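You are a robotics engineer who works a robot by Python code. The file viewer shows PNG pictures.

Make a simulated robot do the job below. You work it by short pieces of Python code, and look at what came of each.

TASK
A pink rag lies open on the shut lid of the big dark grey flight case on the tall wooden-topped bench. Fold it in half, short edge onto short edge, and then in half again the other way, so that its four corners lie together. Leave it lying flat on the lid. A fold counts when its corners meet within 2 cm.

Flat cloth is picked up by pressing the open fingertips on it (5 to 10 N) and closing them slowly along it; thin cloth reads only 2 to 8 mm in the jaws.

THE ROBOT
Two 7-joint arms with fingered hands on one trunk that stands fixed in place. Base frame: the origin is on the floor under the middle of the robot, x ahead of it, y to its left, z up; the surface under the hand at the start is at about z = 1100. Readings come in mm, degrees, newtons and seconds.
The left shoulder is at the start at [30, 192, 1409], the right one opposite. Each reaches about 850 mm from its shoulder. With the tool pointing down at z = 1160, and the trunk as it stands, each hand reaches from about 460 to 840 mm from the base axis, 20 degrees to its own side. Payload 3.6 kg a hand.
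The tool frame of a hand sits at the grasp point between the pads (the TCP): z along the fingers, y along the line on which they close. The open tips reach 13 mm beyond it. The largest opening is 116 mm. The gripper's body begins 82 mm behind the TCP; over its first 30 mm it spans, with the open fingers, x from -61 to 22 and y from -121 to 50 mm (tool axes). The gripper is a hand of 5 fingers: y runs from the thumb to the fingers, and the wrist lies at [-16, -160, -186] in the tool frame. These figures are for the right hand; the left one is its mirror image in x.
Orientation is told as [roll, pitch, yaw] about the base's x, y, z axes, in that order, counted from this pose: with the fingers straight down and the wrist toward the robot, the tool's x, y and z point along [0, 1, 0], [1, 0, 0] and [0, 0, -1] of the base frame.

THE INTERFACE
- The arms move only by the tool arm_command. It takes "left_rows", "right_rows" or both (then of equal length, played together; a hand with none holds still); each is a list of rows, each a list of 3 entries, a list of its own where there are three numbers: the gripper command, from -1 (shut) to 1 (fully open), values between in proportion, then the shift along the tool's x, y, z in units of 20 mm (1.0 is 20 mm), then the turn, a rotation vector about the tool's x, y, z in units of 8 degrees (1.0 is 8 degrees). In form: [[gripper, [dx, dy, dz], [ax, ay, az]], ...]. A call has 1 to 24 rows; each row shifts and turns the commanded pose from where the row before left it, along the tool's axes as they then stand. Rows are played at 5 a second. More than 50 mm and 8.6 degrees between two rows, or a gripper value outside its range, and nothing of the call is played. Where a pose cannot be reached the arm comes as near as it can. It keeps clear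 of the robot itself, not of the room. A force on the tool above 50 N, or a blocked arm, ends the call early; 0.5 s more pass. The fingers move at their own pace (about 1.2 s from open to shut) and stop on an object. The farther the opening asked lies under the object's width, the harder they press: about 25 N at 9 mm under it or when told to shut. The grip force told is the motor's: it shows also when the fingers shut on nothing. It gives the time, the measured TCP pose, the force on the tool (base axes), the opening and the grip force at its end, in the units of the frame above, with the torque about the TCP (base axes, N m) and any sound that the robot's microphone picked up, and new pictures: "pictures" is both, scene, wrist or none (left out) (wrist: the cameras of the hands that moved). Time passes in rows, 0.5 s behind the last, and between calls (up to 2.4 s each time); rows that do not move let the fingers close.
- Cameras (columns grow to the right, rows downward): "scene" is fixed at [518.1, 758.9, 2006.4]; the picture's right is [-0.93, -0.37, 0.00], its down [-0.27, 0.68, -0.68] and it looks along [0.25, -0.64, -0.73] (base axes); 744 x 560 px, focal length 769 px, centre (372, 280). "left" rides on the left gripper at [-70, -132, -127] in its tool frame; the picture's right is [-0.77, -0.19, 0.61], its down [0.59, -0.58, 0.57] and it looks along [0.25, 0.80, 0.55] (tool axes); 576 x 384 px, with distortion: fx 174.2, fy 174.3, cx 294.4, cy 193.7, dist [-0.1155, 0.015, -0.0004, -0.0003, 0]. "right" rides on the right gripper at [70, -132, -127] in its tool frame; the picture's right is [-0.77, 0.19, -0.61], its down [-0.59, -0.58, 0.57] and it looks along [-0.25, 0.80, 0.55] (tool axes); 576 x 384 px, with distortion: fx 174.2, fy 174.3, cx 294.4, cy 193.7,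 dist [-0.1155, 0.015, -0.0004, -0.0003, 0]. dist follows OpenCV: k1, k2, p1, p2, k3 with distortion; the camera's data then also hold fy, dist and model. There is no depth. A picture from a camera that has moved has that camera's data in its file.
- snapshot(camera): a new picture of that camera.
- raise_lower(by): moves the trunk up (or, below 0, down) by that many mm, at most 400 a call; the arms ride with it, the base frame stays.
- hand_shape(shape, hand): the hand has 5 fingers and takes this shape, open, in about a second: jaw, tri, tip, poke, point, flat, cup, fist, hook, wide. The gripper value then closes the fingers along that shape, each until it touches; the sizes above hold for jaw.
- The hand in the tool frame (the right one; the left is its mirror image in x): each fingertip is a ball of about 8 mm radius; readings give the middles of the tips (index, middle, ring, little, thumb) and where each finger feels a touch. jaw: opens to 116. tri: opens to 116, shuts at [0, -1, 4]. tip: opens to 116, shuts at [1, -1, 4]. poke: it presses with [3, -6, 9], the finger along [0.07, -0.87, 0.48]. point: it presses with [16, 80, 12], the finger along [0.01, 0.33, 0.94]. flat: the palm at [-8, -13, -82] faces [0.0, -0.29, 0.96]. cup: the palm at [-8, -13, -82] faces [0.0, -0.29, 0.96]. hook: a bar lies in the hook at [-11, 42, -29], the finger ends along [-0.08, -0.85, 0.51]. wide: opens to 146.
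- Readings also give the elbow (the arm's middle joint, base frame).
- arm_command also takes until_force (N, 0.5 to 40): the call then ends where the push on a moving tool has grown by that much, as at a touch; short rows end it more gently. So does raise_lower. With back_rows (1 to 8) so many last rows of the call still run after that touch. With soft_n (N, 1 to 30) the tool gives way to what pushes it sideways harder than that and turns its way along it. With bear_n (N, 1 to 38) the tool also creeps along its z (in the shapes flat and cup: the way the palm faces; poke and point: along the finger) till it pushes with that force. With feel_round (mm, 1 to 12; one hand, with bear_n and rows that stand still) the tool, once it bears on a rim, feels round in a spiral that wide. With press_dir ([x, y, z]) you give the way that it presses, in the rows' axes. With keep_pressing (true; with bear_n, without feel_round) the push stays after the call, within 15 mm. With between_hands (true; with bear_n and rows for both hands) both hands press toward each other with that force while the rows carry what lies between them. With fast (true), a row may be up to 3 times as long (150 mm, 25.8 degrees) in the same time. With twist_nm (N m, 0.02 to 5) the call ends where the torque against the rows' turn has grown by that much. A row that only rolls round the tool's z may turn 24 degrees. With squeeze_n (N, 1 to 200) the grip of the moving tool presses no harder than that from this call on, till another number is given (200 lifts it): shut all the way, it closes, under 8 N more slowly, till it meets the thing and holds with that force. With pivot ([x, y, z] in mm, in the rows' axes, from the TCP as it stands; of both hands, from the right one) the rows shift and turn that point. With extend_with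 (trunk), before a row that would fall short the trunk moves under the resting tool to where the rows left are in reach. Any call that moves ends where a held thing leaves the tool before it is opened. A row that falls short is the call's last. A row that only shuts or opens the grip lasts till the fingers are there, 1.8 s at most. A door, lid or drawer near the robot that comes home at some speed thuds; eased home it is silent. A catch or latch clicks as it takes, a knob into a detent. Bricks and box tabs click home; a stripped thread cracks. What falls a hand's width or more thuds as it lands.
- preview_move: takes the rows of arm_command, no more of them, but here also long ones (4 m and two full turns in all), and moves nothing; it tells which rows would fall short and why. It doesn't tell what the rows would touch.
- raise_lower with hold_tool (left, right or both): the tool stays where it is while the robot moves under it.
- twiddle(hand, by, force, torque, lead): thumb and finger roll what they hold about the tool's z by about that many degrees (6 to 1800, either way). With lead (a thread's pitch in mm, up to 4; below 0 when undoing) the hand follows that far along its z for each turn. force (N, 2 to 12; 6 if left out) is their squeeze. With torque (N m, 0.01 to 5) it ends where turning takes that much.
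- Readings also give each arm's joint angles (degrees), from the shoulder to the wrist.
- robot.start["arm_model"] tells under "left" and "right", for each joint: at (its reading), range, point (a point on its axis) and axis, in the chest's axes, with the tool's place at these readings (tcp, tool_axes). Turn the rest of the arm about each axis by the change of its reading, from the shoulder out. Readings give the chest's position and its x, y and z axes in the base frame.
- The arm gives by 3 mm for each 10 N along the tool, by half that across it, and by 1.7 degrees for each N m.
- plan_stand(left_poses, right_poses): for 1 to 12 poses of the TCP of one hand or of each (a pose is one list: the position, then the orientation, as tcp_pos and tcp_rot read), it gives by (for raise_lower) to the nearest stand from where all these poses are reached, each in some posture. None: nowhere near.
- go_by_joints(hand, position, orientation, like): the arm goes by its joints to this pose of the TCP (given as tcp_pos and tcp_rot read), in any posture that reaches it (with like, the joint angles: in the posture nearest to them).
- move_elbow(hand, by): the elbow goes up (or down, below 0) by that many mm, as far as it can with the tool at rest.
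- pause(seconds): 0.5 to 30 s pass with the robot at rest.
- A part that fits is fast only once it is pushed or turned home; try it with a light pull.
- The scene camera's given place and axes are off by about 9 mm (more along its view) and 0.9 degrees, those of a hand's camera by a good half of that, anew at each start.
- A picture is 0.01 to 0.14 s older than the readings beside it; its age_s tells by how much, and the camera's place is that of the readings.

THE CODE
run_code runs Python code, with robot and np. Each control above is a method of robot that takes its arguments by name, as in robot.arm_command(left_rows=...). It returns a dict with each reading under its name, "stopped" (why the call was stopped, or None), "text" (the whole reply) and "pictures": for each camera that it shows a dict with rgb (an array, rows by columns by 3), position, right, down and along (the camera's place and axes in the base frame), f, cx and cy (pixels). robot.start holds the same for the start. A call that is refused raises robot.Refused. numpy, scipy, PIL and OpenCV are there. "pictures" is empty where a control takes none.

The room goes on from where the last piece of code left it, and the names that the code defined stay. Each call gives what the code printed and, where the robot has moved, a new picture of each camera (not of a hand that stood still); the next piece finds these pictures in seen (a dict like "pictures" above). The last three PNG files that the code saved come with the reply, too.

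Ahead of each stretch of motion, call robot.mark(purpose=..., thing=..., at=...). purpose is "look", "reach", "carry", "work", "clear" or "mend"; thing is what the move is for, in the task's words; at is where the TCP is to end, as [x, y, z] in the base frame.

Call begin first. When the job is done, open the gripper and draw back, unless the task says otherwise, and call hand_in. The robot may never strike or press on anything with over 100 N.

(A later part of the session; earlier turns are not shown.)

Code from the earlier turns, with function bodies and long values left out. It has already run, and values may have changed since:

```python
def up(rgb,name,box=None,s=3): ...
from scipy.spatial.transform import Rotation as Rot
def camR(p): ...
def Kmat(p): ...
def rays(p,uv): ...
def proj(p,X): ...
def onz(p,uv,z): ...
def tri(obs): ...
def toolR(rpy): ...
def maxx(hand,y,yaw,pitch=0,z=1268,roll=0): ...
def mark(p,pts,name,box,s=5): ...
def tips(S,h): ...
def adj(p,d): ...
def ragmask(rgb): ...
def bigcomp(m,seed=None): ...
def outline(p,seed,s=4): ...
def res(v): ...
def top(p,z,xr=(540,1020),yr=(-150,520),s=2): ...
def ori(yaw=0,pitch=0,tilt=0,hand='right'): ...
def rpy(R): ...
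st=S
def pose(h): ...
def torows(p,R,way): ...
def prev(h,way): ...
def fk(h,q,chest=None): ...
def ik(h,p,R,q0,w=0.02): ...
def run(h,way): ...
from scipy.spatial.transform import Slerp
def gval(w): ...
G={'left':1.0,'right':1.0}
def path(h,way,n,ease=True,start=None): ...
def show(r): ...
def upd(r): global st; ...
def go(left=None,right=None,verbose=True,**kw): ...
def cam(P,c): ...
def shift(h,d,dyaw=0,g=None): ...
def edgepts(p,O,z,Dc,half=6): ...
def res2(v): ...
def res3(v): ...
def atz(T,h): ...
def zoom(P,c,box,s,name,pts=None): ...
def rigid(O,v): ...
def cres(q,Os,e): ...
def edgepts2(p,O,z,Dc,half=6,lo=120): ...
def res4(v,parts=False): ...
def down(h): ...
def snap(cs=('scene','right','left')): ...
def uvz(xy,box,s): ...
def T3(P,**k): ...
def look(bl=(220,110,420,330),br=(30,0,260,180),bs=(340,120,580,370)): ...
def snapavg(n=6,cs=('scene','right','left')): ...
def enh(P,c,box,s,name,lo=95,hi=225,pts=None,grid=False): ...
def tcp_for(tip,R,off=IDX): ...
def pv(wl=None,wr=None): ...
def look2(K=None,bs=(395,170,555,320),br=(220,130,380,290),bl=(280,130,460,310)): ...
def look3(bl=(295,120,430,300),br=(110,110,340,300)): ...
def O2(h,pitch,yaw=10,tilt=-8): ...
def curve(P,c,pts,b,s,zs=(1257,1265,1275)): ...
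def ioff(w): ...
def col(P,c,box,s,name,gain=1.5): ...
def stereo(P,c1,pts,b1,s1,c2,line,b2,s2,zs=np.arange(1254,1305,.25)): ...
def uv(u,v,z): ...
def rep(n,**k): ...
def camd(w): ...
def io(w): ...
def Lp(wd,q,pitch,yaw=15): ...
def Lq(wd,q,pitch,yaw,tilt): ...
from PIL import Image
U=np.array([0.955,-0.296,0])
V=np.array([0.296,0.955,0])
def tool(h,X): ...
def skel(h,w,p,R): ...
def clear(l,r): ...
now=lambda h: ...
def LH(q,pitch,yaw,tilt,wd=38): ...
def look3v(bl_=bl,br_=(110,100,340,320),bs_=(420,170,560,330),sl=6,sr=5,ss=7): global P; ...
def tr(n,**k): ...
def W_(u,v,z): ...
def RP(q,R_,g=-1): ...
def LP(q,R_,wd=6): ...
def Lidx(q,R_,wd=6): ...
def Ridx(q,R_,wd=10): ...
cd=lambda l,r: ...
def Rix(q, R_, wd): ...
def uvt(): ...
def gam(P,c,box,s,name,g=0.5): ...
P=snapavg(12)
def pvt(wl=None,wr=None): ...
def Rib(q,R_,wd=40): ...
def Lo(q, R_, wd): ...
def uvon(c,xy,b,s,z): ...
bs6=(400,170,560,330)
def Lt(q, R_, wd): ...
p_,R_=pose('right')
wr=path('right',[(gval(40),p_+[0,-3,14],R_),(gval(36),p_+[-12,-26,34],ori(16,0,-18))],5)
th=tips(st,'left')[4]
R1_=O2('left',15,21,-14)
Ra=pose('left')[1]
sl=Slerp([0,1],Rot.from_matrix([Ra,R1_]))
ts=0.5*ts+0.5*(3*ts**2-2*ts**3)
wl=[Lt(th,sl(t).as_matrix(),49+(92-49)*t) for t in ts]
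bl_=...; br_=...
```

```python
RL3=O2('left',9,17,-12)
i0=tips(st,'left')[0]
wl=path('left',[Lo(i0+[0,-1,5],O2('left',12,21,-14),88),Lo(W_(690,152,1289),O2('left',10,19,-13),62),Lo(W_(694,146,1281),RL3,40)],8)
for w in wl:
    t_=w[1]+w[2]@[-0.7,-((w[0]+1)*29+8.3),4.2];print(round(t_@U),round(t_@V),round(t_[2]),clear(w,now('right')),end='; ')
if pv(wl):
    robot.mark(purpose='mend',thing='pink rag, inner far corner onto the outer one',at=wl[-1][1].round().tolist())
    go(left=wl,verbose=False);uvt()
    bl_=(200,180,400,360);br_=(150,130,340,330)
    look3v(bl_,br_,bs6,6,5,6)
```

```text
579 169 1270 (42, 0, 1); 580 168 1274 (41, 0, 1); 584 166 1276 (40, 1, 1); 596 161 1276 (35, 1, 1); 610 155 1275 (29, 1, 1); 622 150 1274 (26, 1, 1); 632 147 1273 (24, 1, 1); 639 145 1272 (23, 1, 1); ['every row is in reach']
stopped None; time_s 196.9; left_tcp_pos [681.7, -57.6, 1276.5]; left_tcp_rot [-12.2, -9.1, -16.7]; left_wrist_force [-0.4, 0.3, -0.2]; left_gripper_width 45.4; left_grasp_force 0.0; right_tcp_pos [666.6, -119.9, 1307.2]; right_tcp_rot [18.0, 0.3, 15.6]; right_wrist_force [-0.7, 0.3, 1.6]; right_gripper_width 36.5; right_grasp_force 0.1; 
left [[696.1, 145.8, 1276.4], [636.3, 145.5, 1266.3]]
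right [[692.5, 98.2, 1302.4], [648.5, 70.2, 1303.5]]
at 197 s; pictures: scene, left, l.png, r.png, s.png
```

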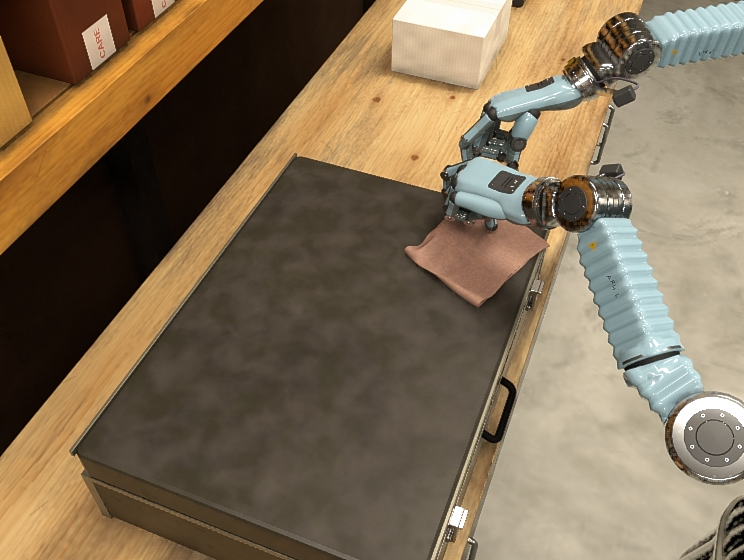

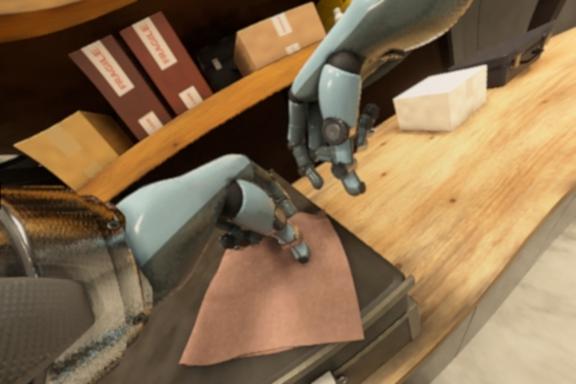

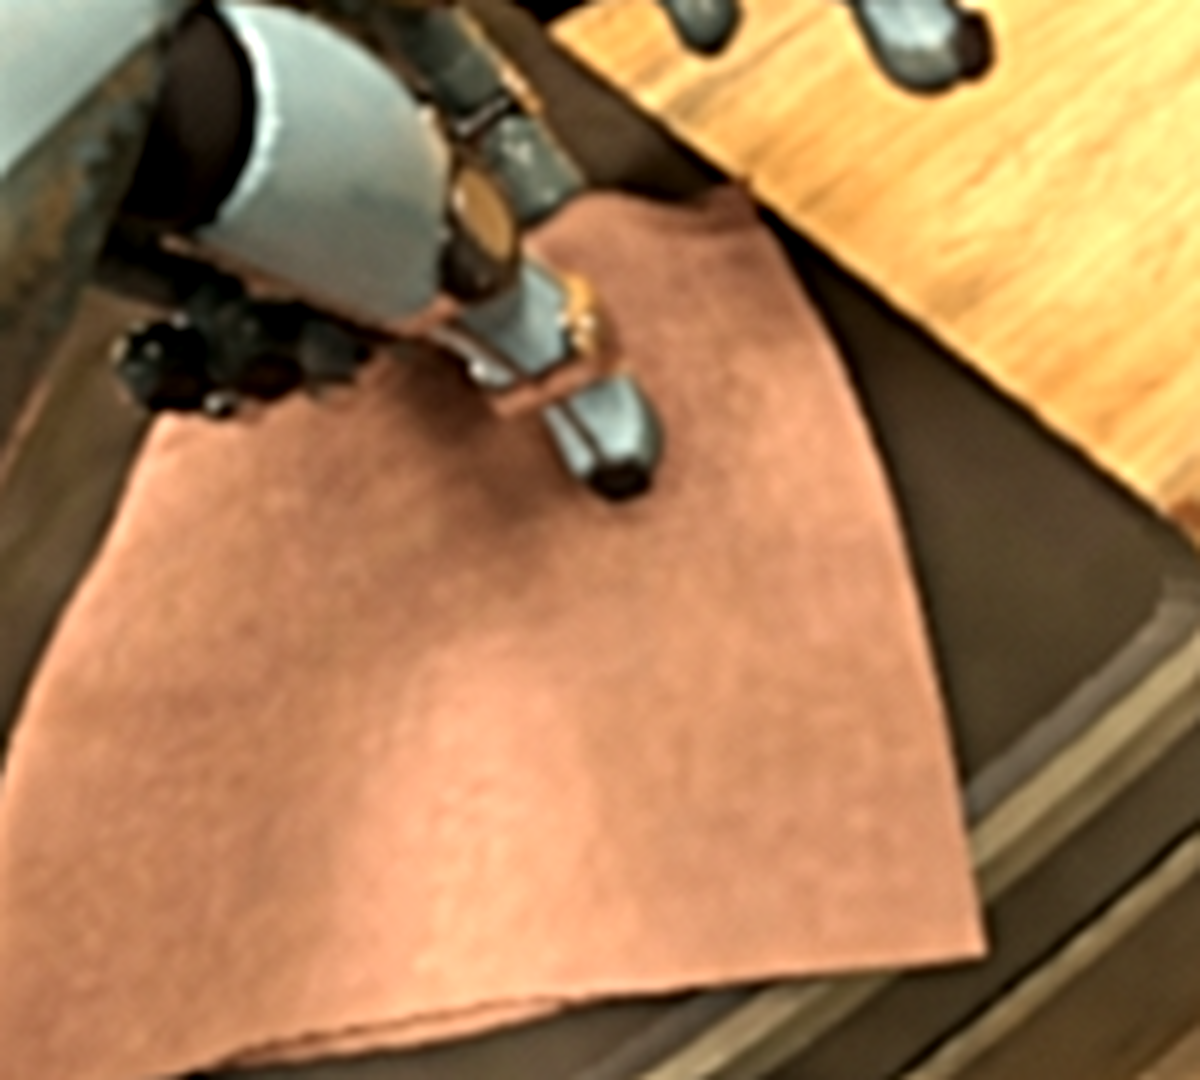

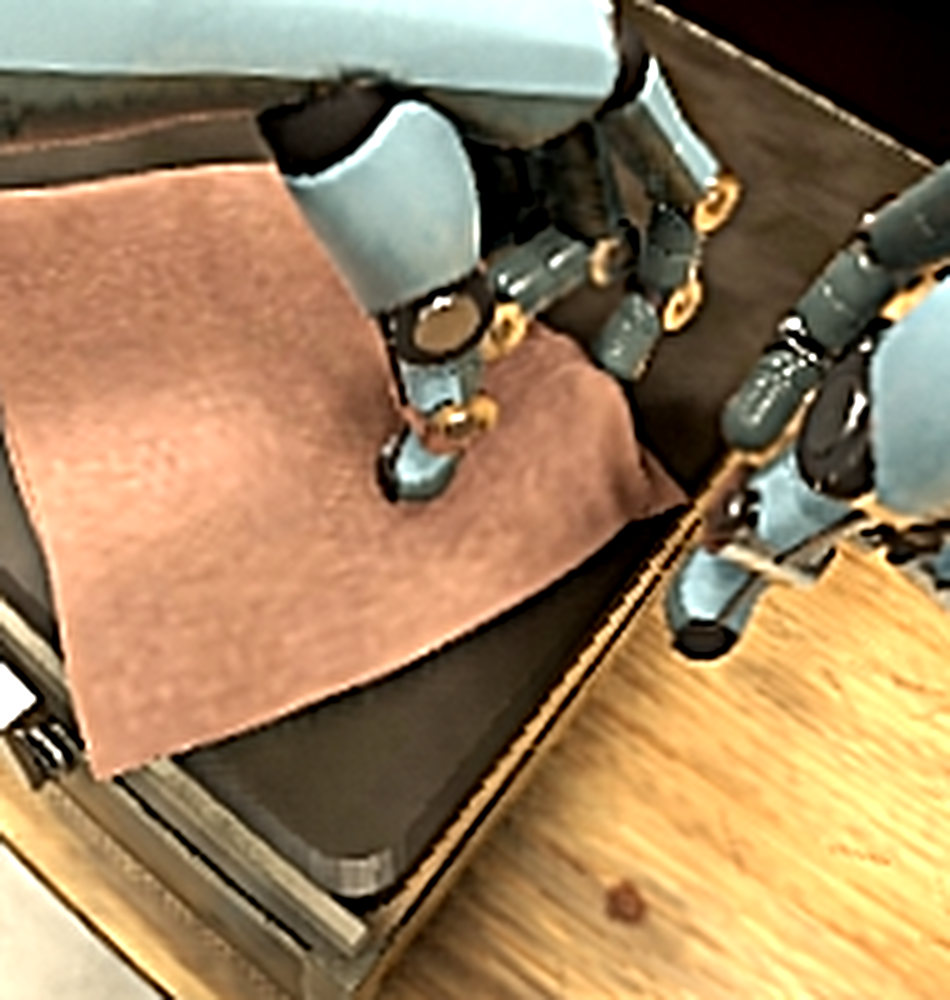

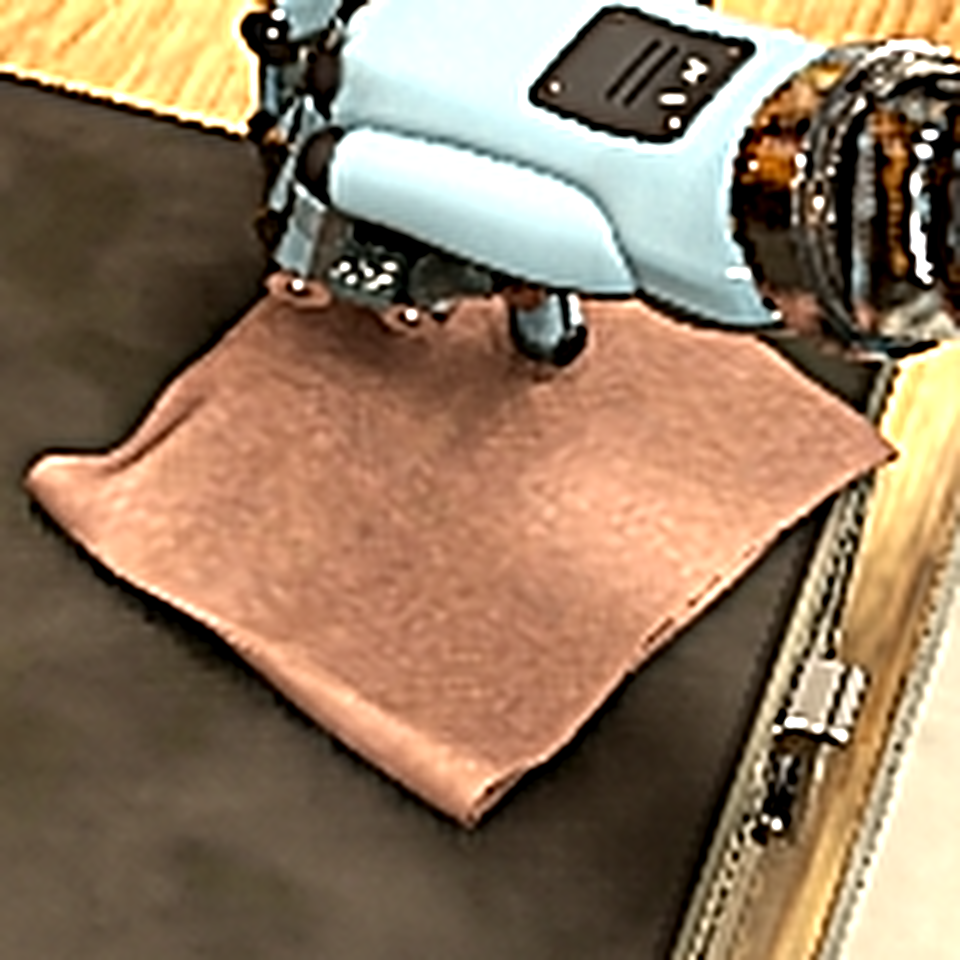

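```python
P=snapavg(10)
br2=(250,185,300,245);bl2=(280,200,340,240)
gam(P,'right',br2,18,'/tmp/r.png',1.0);gam(P,'left',bl2,18,'/tmp/l.png',1.0)
enh(P,'right',br2,18,'/tmp/r2.png',lo=30,hi=190)
```

```text
at 197 s; pictures: r.png, l.png, r2.png
```

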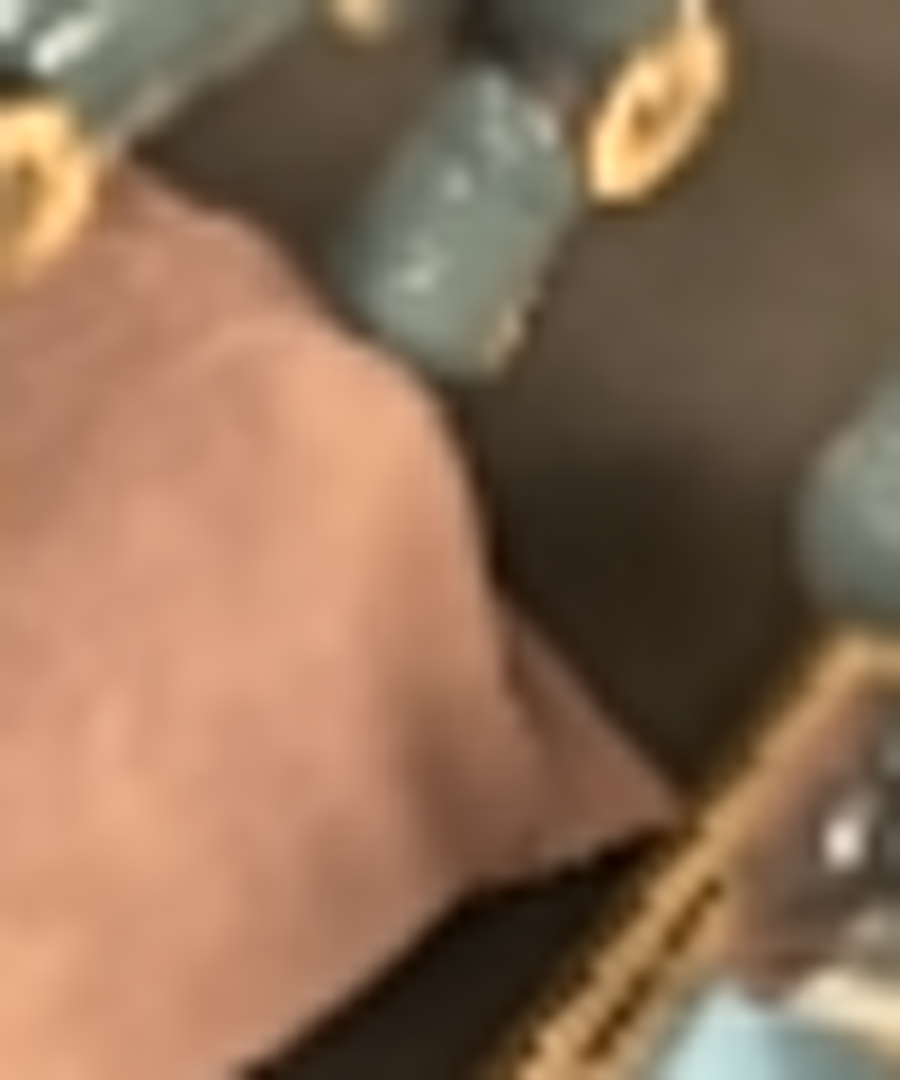

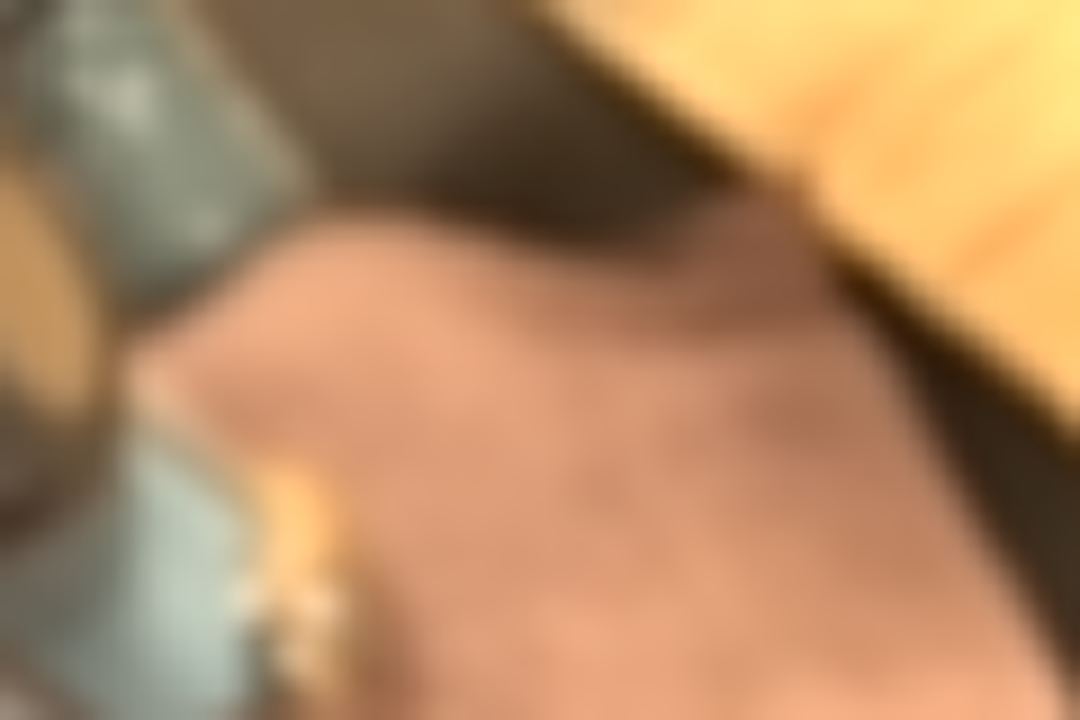

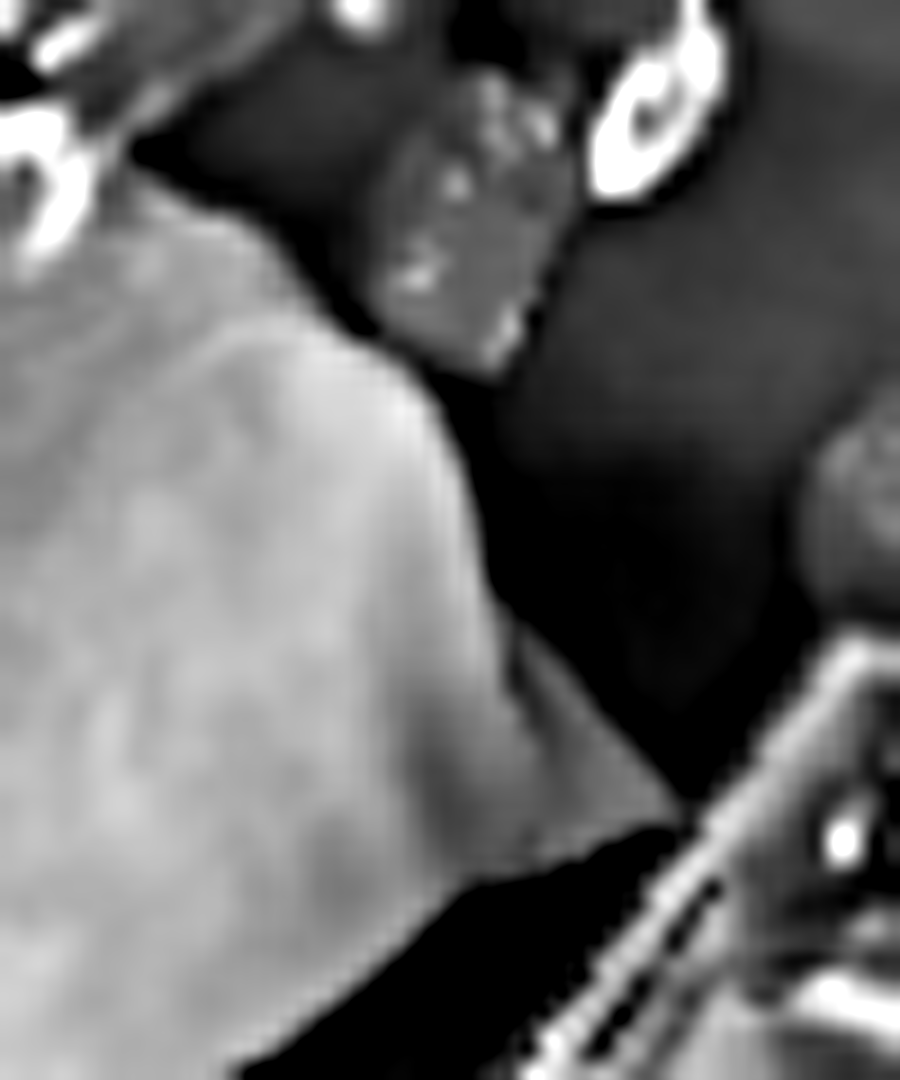

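```python
tr('outer far',right=((692,812),br2,18),left=((792,175),bl2,18))
for xy in [(560,835),(545,770),(495,590),(400,365),(465,890),(240,1070)]: print(xy,[uvon('right',xy,br2,18,z) for z in (1258,1263,1268,1275)])
tr('handle',right=((400,365),br2,18),left=((250,255),bl2,18))
tr('ridge end',right=((465,890),br2,18),left=((865,335),bl2,18))
tr('inner near',right=((97,780),br_,5),left=((988,955),bl_,6),scene=((897,455),bs6,6))
for xy in [(473,825),(25,478)]: print('scene',xy,[uvon('scene',xy,bs6,6,z) for z in (1257,1263,1275)])
Image.fromarray(top(cam(P,'scene'),1261,xr=(530,780),yr=(-130,160),s=4)).save('/tmp/t.png')
```

```text
outer far [ 697.4 -105.2 1259.1] 0.3 u,v 697.2 105.9
(560, 835) [(686.9, 109.8), (683.2, 107.9), (679.5, 106.0), (674.4, 103.4)]
(545, 770) [(689.9, 114.9), (686.1, 112.9), (682.4, 110.9), (677.1, 108.1)]
(495, 590) [(698.0, 130.5), (694.1, 128.1), (690.1, 125.7), (684.5, 122.3)]
(400, 365) [(706.7, 153.4), (702.5, 150.4), (698.3, 147.3), (692.4, 143.1)]
(465, 890) [(677.2, 109.8), (673.8, 107.9), (670.4, 106.1), (665.6, 103.5)]
(240, 1070) [(653.7, 106.7), (650.9, 104.9), (648.1, 103.2), (644.2, 100.7)]
handle [ 700.8  -69.1 1278.7] 0.5 u,v 689.7 141.5
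ridge end [ 673.6  -97.1 1264.7] 0.6 u,v 672.0 106.6
inner near [ 561.3  -50.5 1254.3] 1.1 u,v 551.0 117.9
scene (473, 825) [(563.4, 283.4), (561.1, 288.2), (556.3, 297.7)]
scene (25, 478) [(706.2, 259.5), (702.7, 264.5), (695.7, 274.4)]
at 197 s; pictures: t.png
```

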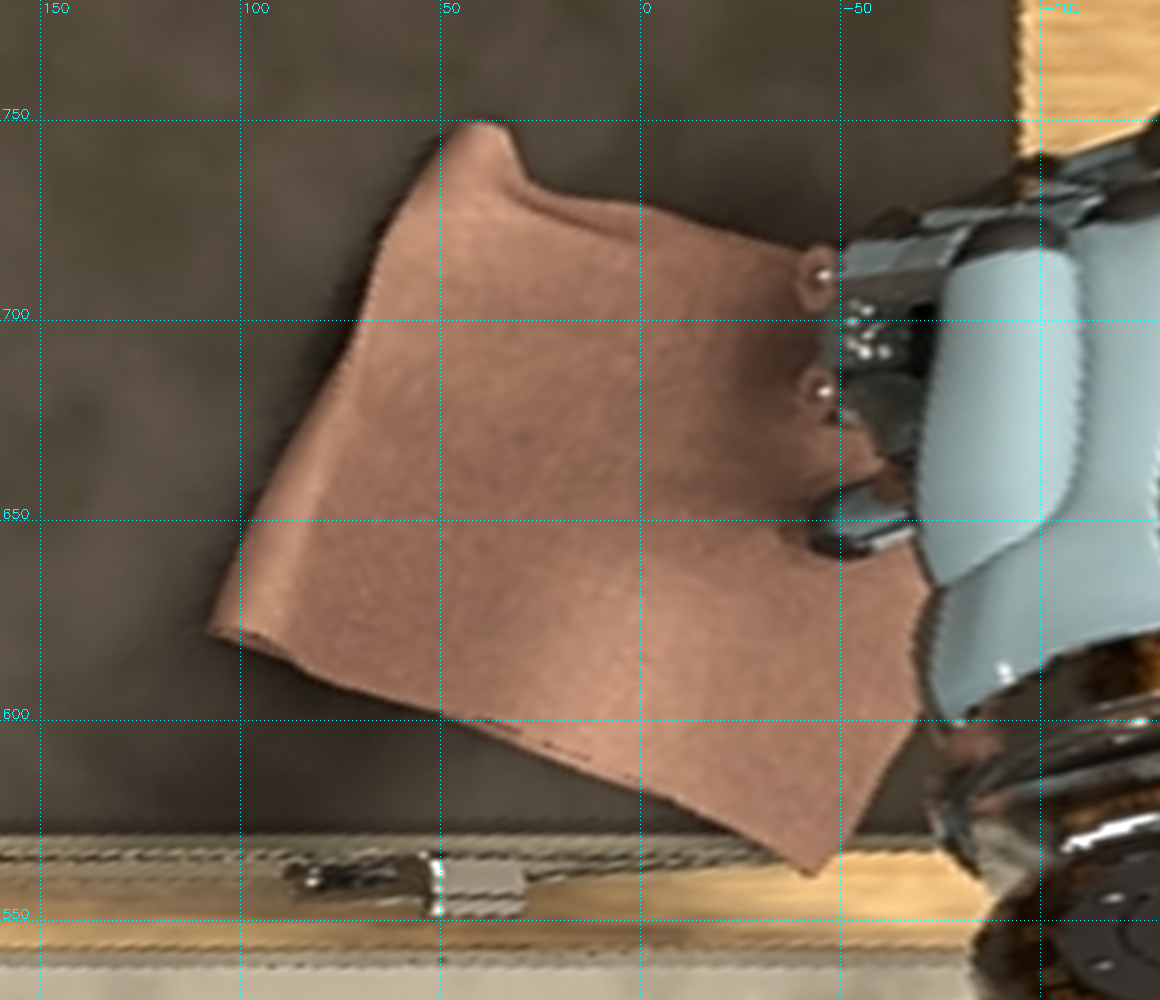

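```python
th=tips(st,'left')[4];Ra=pose('left')[1];print(st['left_fingertips'])
def Lt2(q,R_,wd): return (gval(wd),np.array(q,float)-R_@np.array([-0.4,-(wd/2+9.3),4.4]),R_)
p_=pose('left')[0]
wl=[(gval(44),p_,Ra)]*3
ref=Lt2(th,Ra,45.4)[1]-p_
wl+=[(gval(w),Lt2(th,Ra,w)[1]-ref,Ra) for w in (49,53,57,61,65,69,69)]
if pv(wl):
    robot.mark(purpose='mend',thing='pink rag, edge peeled off the fingertip',at=wl[-1][1].round().tolist())
    go(left=wl,verbose=False,bear_n=10,press_dir=down('left'),keep_pressing=True);uvt()
    bl_=(170,180,400,380);br_=(120,130,320,330)
    look3v(bl_,br_,bs6,5,5,6)
```

```text
[[-0.2, 27.6, 4.7], [8.7, -19.3, -40.6], [26.3, -27.0, -51.2], [37.2, -29.4, -60.5], [0.1, -33.0, 5.1]]
['every row is in reach']
stopped None; time_s 199.8; left_tcp_pos [692.1, -61.6, 1279.4]; left_tcp_rot [-12.2, -9.1, -16.7]; left_wrist_force [-0.7, 0.2, 0.0]; left_gripper_width 68.9; left_grasp_force 0.0; right_tcp_pos [666.6, -119.7, 1307.1]; right_tcp_rot [18.0, 0.3, 15.7]; right_wrist_force [1.0, -1.2, 0.9]; right_gripper_width 36.5; right_grasp_force 0.1; 
left [[721.8, 145.8, 1281.4], [637.8, 144.3, 1268.2]]
right [[692.4, 98.4, 1302.3], [648.4, 70.3, 1303.4]]
at 200 s; pictures: scene, left, l.png, r.png, s.png
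```

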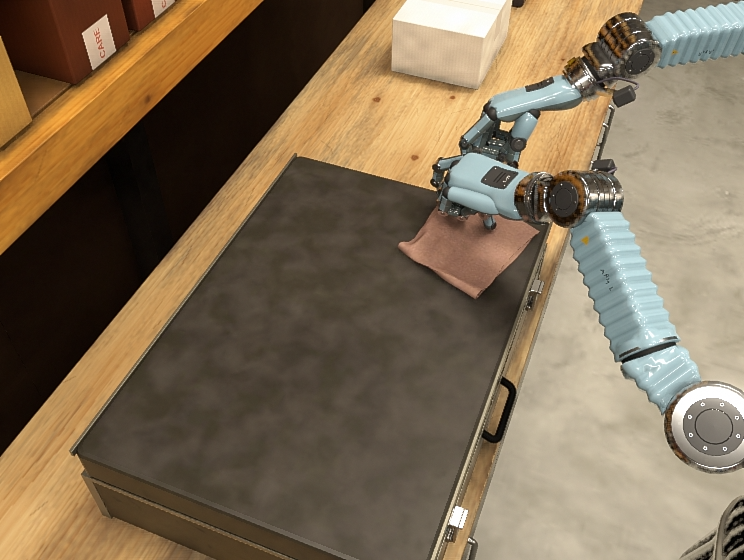

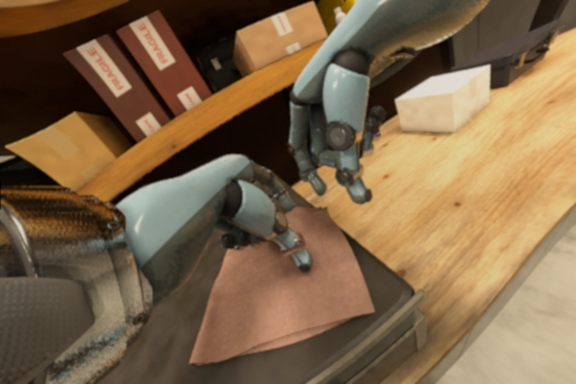

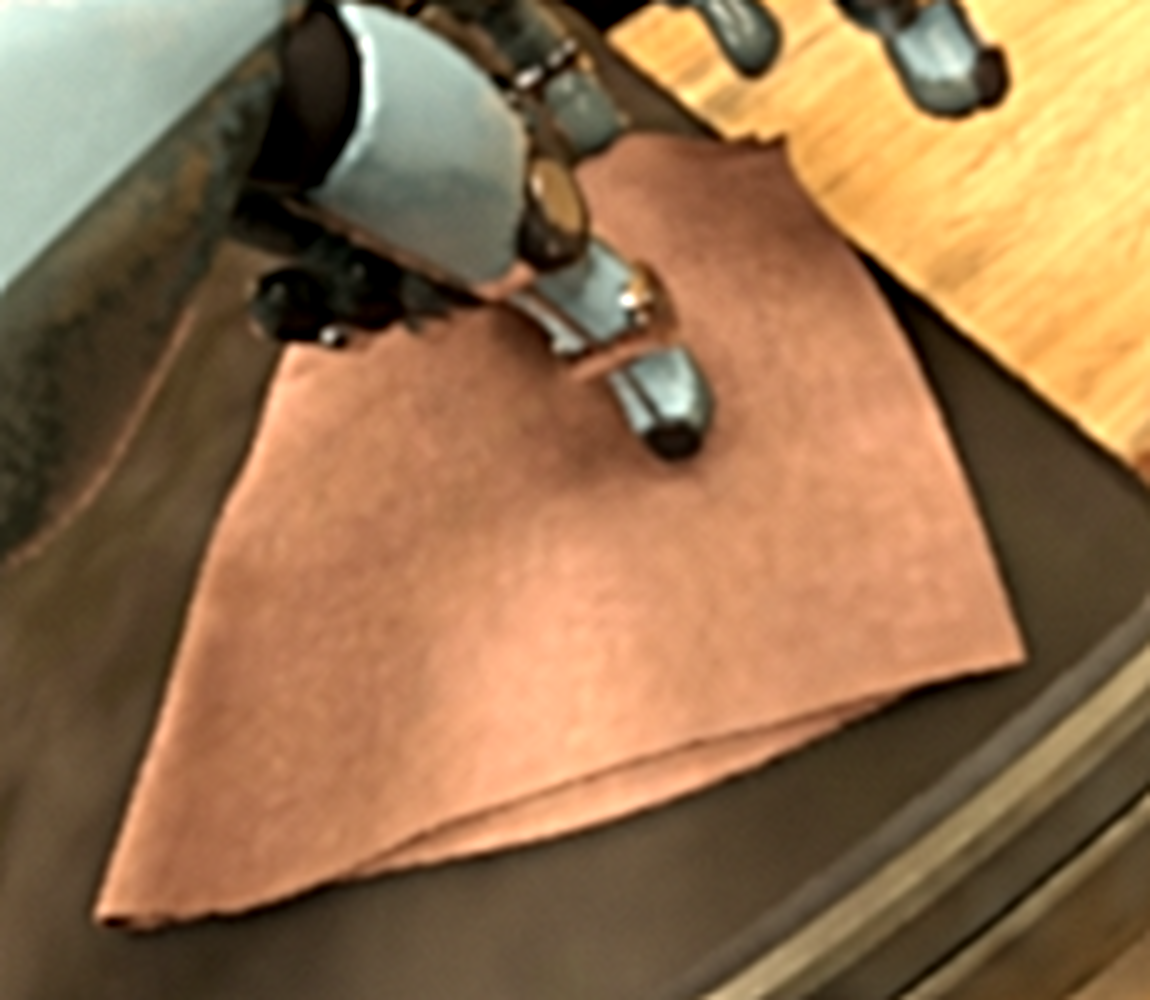

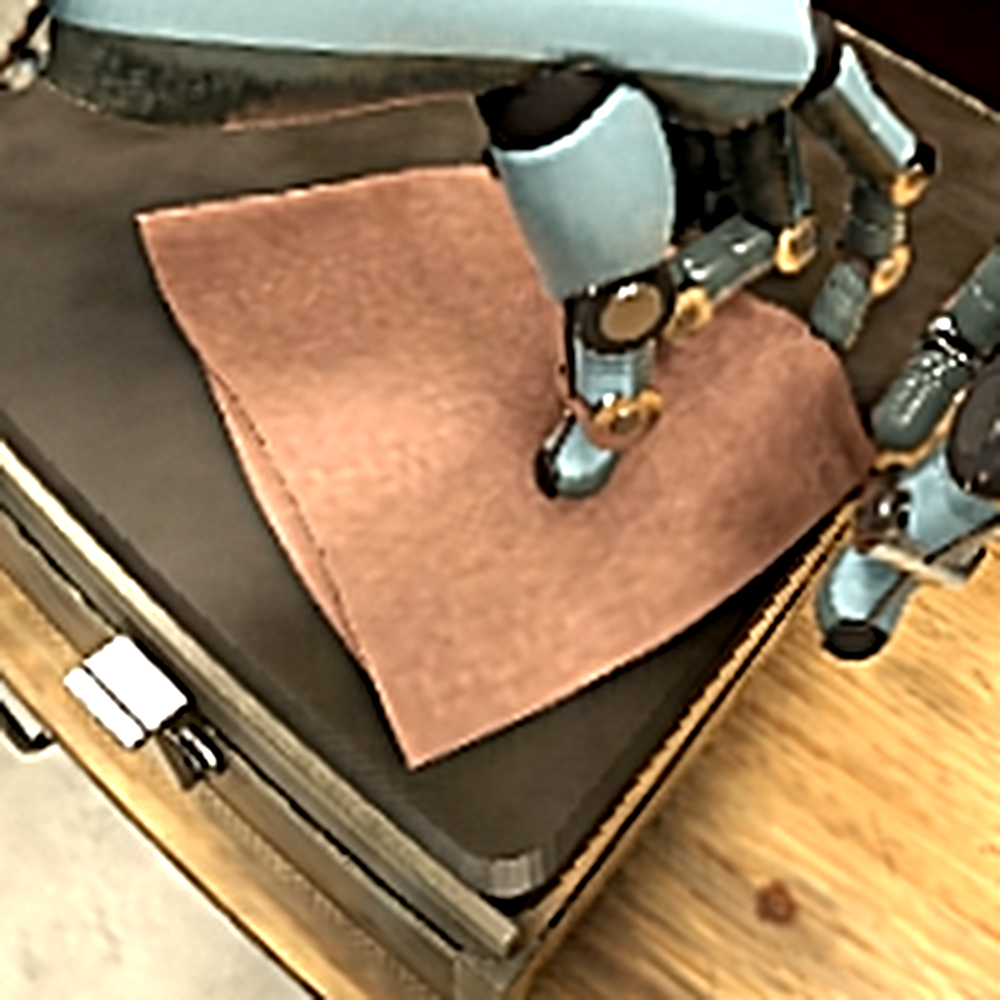

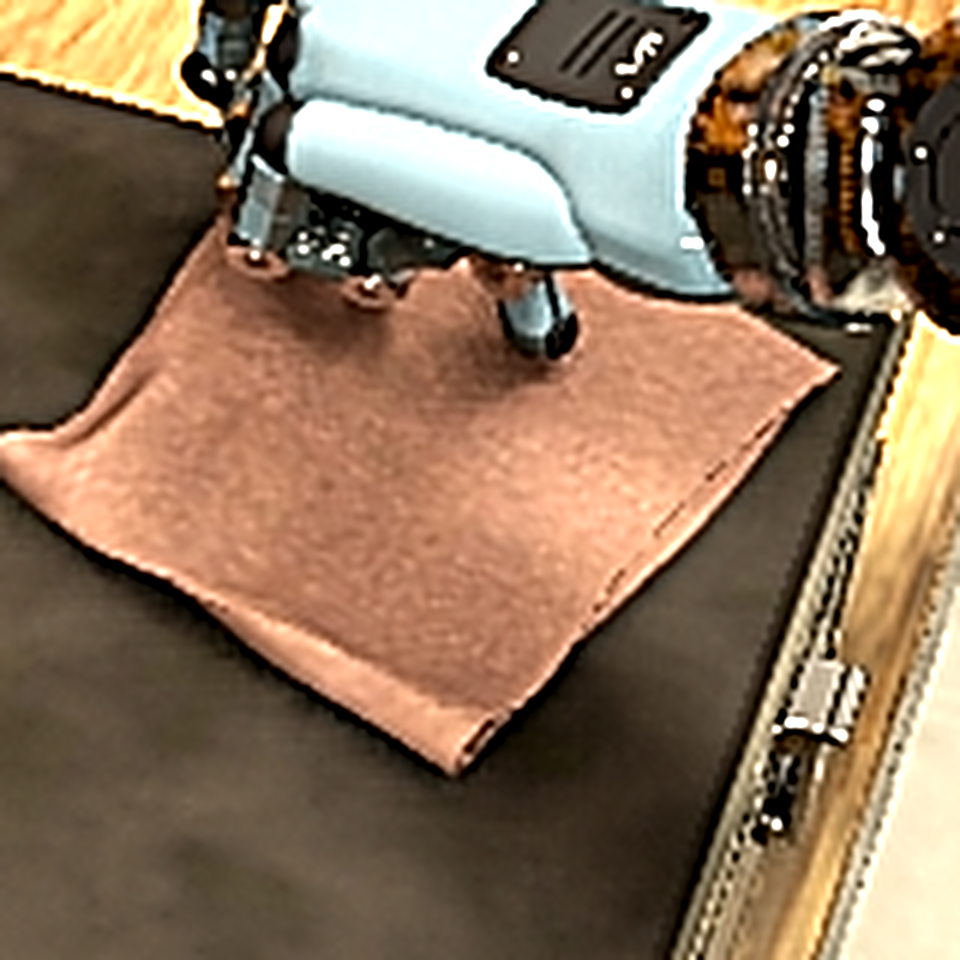

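```python
P=snapavg(10)
tr('inner near',right=((413,770),br_,5),left=((1027,660),bl_,5),scene=((840,370),bs6,6))
tr('left near',right=((137,217),br_,5),left=((97,915),bl_,5),scene=((458,775),bs6,6))
br2=(265,185,315,245);bl2=(285,190,345,235)
gam(P,'right',br2,18,'/tmp/r.png',0.9);gam(P,'left',bl2,18,'/tmp/l.png',0.9)
Image.fromarray(top(cam(P,'scene'),1261,xr=(550,800),yr=(-130,160),s=4)).save('/tmp/t.png')
```

```text
inner near [ 580.9  -72.2 1256.4] 1.1 u,v 576.2 103.0
left near [ 631.3   93.  1261.3] 3.8 u,v 575.3 275.7
at 200 s; pictures: r.png, l.png, t.png
```

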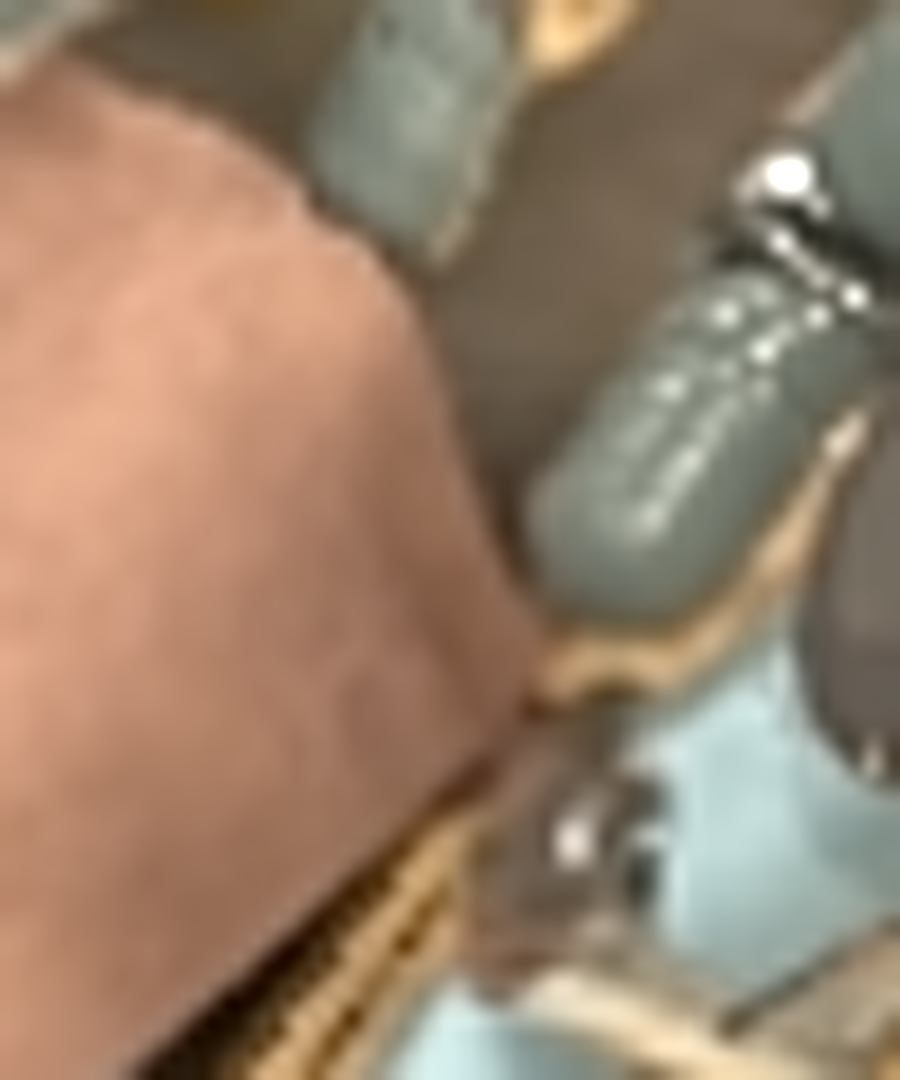

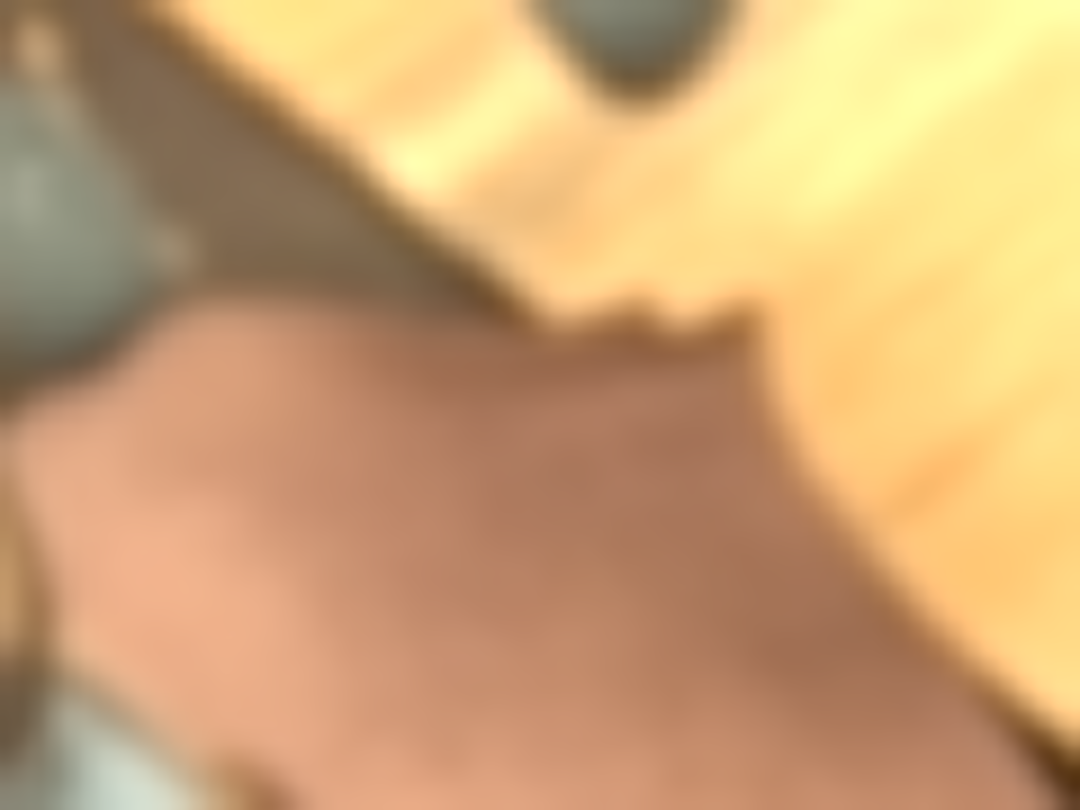

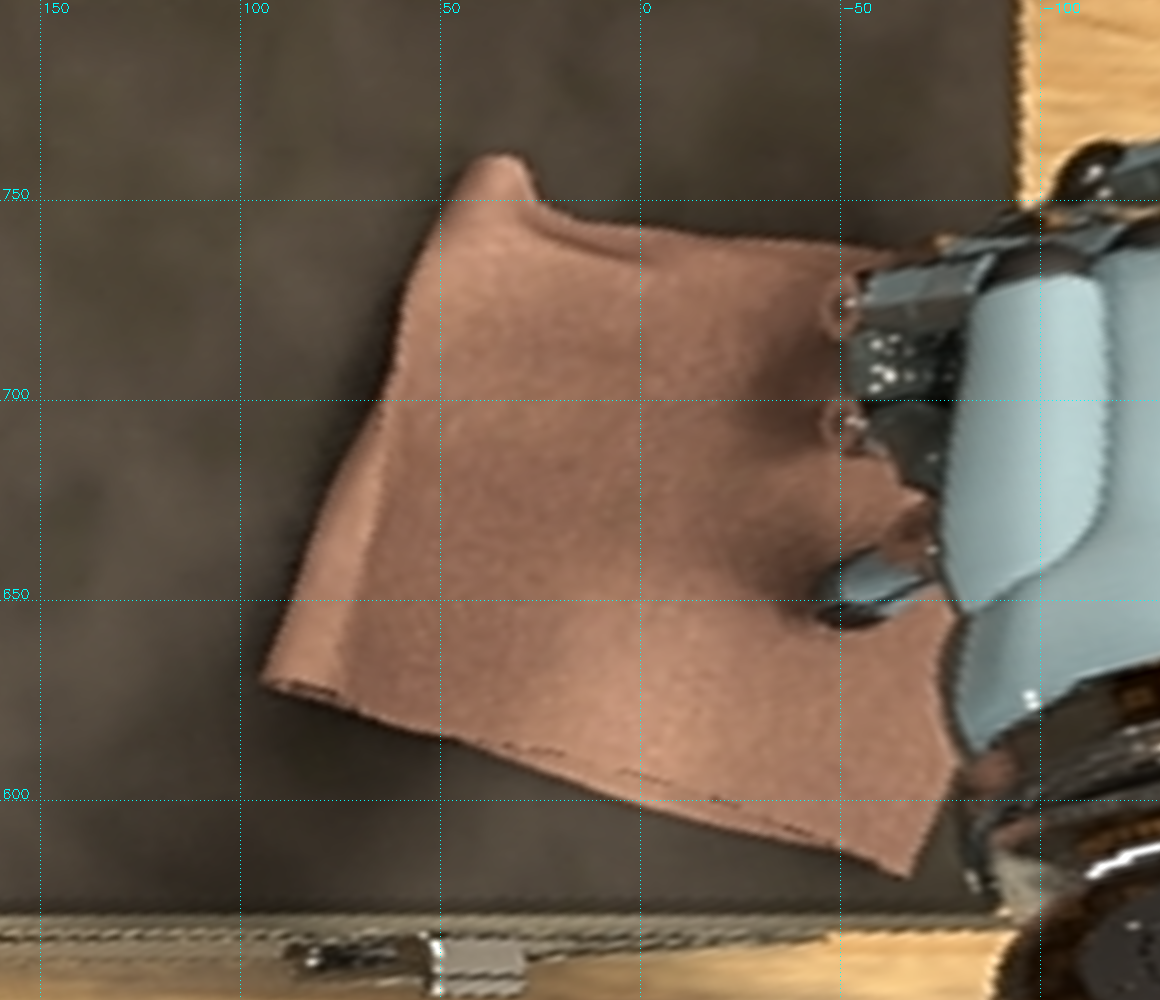

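```python
tr('A',right=((547,655),br2,18),left=((645,298),bl2,18));tr('B',right=((547,655),br2,18),left=((757,303),bl2,18))
for xy in [(645,298),(757,303),(790,440),(900,590),(540,335)]: print(xy,[np.round(onz(cam(P,'left'),uvz(xy,bl2,18),z)[0][:2]).tolist() for z in (1245,1252,1259,1266)])
for xy in [(547,655),(500,560),(340,225),(480,760),(300,930)]: print('R',xy,[np.round(onz(cam(P,'right'),uvz(xy,br2,18),z)[0][:2]).tolist() for z in (1245,1252,1259,1266,1280)])
col(P,'right',(190,190,310,330),8,'/tmp/r.png',gain=2.0)
print(tips(st,'left')[[0,4]],tips(st,'right')[[0,4]])
```

```text
A [ 709.2 -106.9 1267.6] 0.5 u,v 708.9 107.8
B [ 699.3 -109.1 1272.9] 3.2 u,v 700.2 102.8
(645, 298) [[739.0, -115.0], [730.0, -113.0], [720.0, -110.0], [710.0, -108.0]]
(757, 303) [[729.0, -121.0], [720.0, -118.0], [711.0, -115.0], [702.0, -112.0]]
(790, 440) [[713.0, -113.0], [705.0, -111.0], [696.0, -108.0], [688.0, -106.0]]
(900, 590) [[693.0, -110.0], [685.0, -107.0], [678.0, -105.0], [670.0, -103.0]]
(540, 335) [[744.0, -107.0], [734.0, -105.0], [724.0, -103.0], [714.0, -100.0]]
R (547, 655) [[732.0, -104.0], [725.0, -105.0], [718.0, -106.0], [712.0, -106.0], [698.0, -108.0]]
R (500, 560) [[739.0, -96.0], [732.0, -97.0], [725.0, -98.0], [718.0, -99.0], [703.0, -101.0]]
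R (340, 225) [[765.0, -63.0], [757.0, -65.0], [749.0, -67.0], [741.0, -69.0], [725.0, -73.0]]
R (480, 760) [[717.0, -105.0], [711.0, -106.0], [705.0, -106.0], [698.0, -107.0], [686.0, -108.0]]
R (300, 930) [[692.0, -102.0], [687.0, -103.0], [681.0, -103.0], [676.0, -104.0], [665.0, -106.0]]
[[ 732.7  -74.4 1281.4]
 [ 652.   -51.  1268.2]] [[ 690.6 -111.  1302.3]
 [ 640.3 -124.8 1303.4]]
at 200 s; pictures: r.png
```

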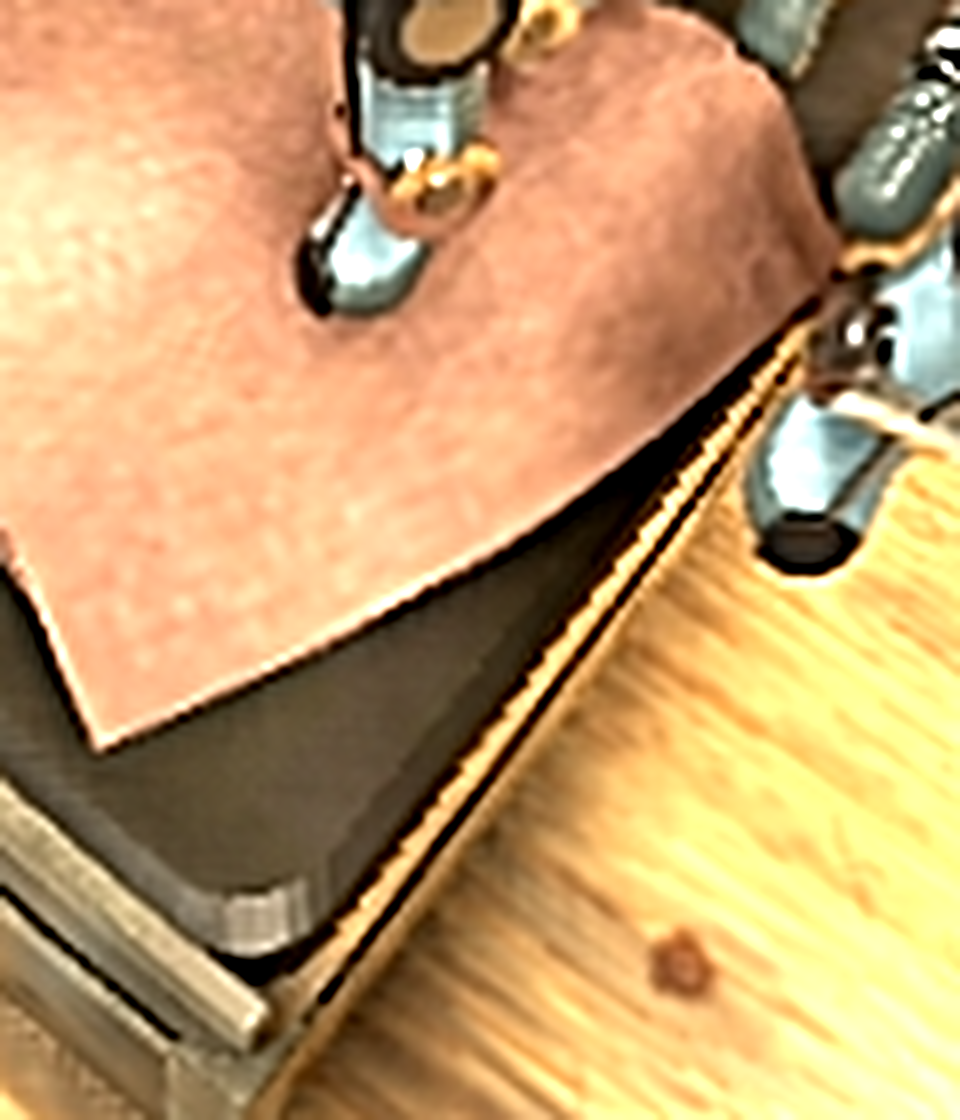

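```python
p_,Ra=pose('left');g_=G['left']
robot.mark(purpose='mend',thing='pink rag, edge peeled off the fingertip',at=p_.round().tolist())
go(left=[(g_,p_,Ra)]*4,verbose=False,bear_n=14,press_dir=down('left'),keep_pressing=True);uvt()
print([l for l in st['text'].split('\n') if 'press' in l or 'touch' in l or 'stop' in l])
if st['left_wrist_force'][2]>9:
    th=tips(st,'left')[4];p_,Ra=pose('left');w0=69
    ref=Lt2(th,Ra,w0)[1]-p_
    wl=[(gval(w),Lt2(th,Ra,w)[1]-ref,Ra) for w in (73,77,81,85,85)]
    go(left=wl,verbose=False);uvt()
    print([l for l in st['text'].split('\n') if 'press' in l or 'touch' in l or 'stop' in l])
    look3v(bl_,br_,bs6,5,5,6)
```

```text
stopped None; time_s 200.8; left_tcp_pos [691.5, -61.2, 1275.0]; left_tcp_rot [-12.4, -8.9, -16.8]; left_wrist_force [0.8, 0.7, 13.0]; left_gripper_width 68.6; left_grasp_force 0.0; right_tcp_pos [666.3, -120.4, 1306.7]; right_tcp_rot [17.9, 0.2, 15.6]; right_wrist_force [-0.5, -0.1, -0.5]; right_gripper_width 36.5; right_grasp_force 0.0; 
left [[721.1, 145.9, 1276.8], [637.0, 144.5, 1263.9]]
right [[692.4, 97.6, 1301.9], [648.3, 69.6, 1303.0]]
['left_still pressing with: 14']
stopped None; time_s 202.3; left_tcp_pos [698.1, -64.2, 1275.6]; left_tcp_rot [-12.3, -8.7, -16.9]; left_wrist_force [0.8, 0.3, 14.0]; left_gripper_width 83.3; left_grasp_force 0.1; right_tcp_pos [666.2, -120.5, 1306.9]; right_tcp_rot [17.9, 0.2, 15.6]; right_wrist_force [0.3, -0.8, 0.7]; right_gripper_width 36.5; right_grasp_force 0.0; 
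left [[731.5, 144.1, 1276.7], [637.2, 143.0, 1263.7]]
right [[692.3, 97.5, 1302.1], [648.3, 69.5, 1303.2]]
[]
at 202 s; pictures: scene, left, l.png, r.png, s.png
```

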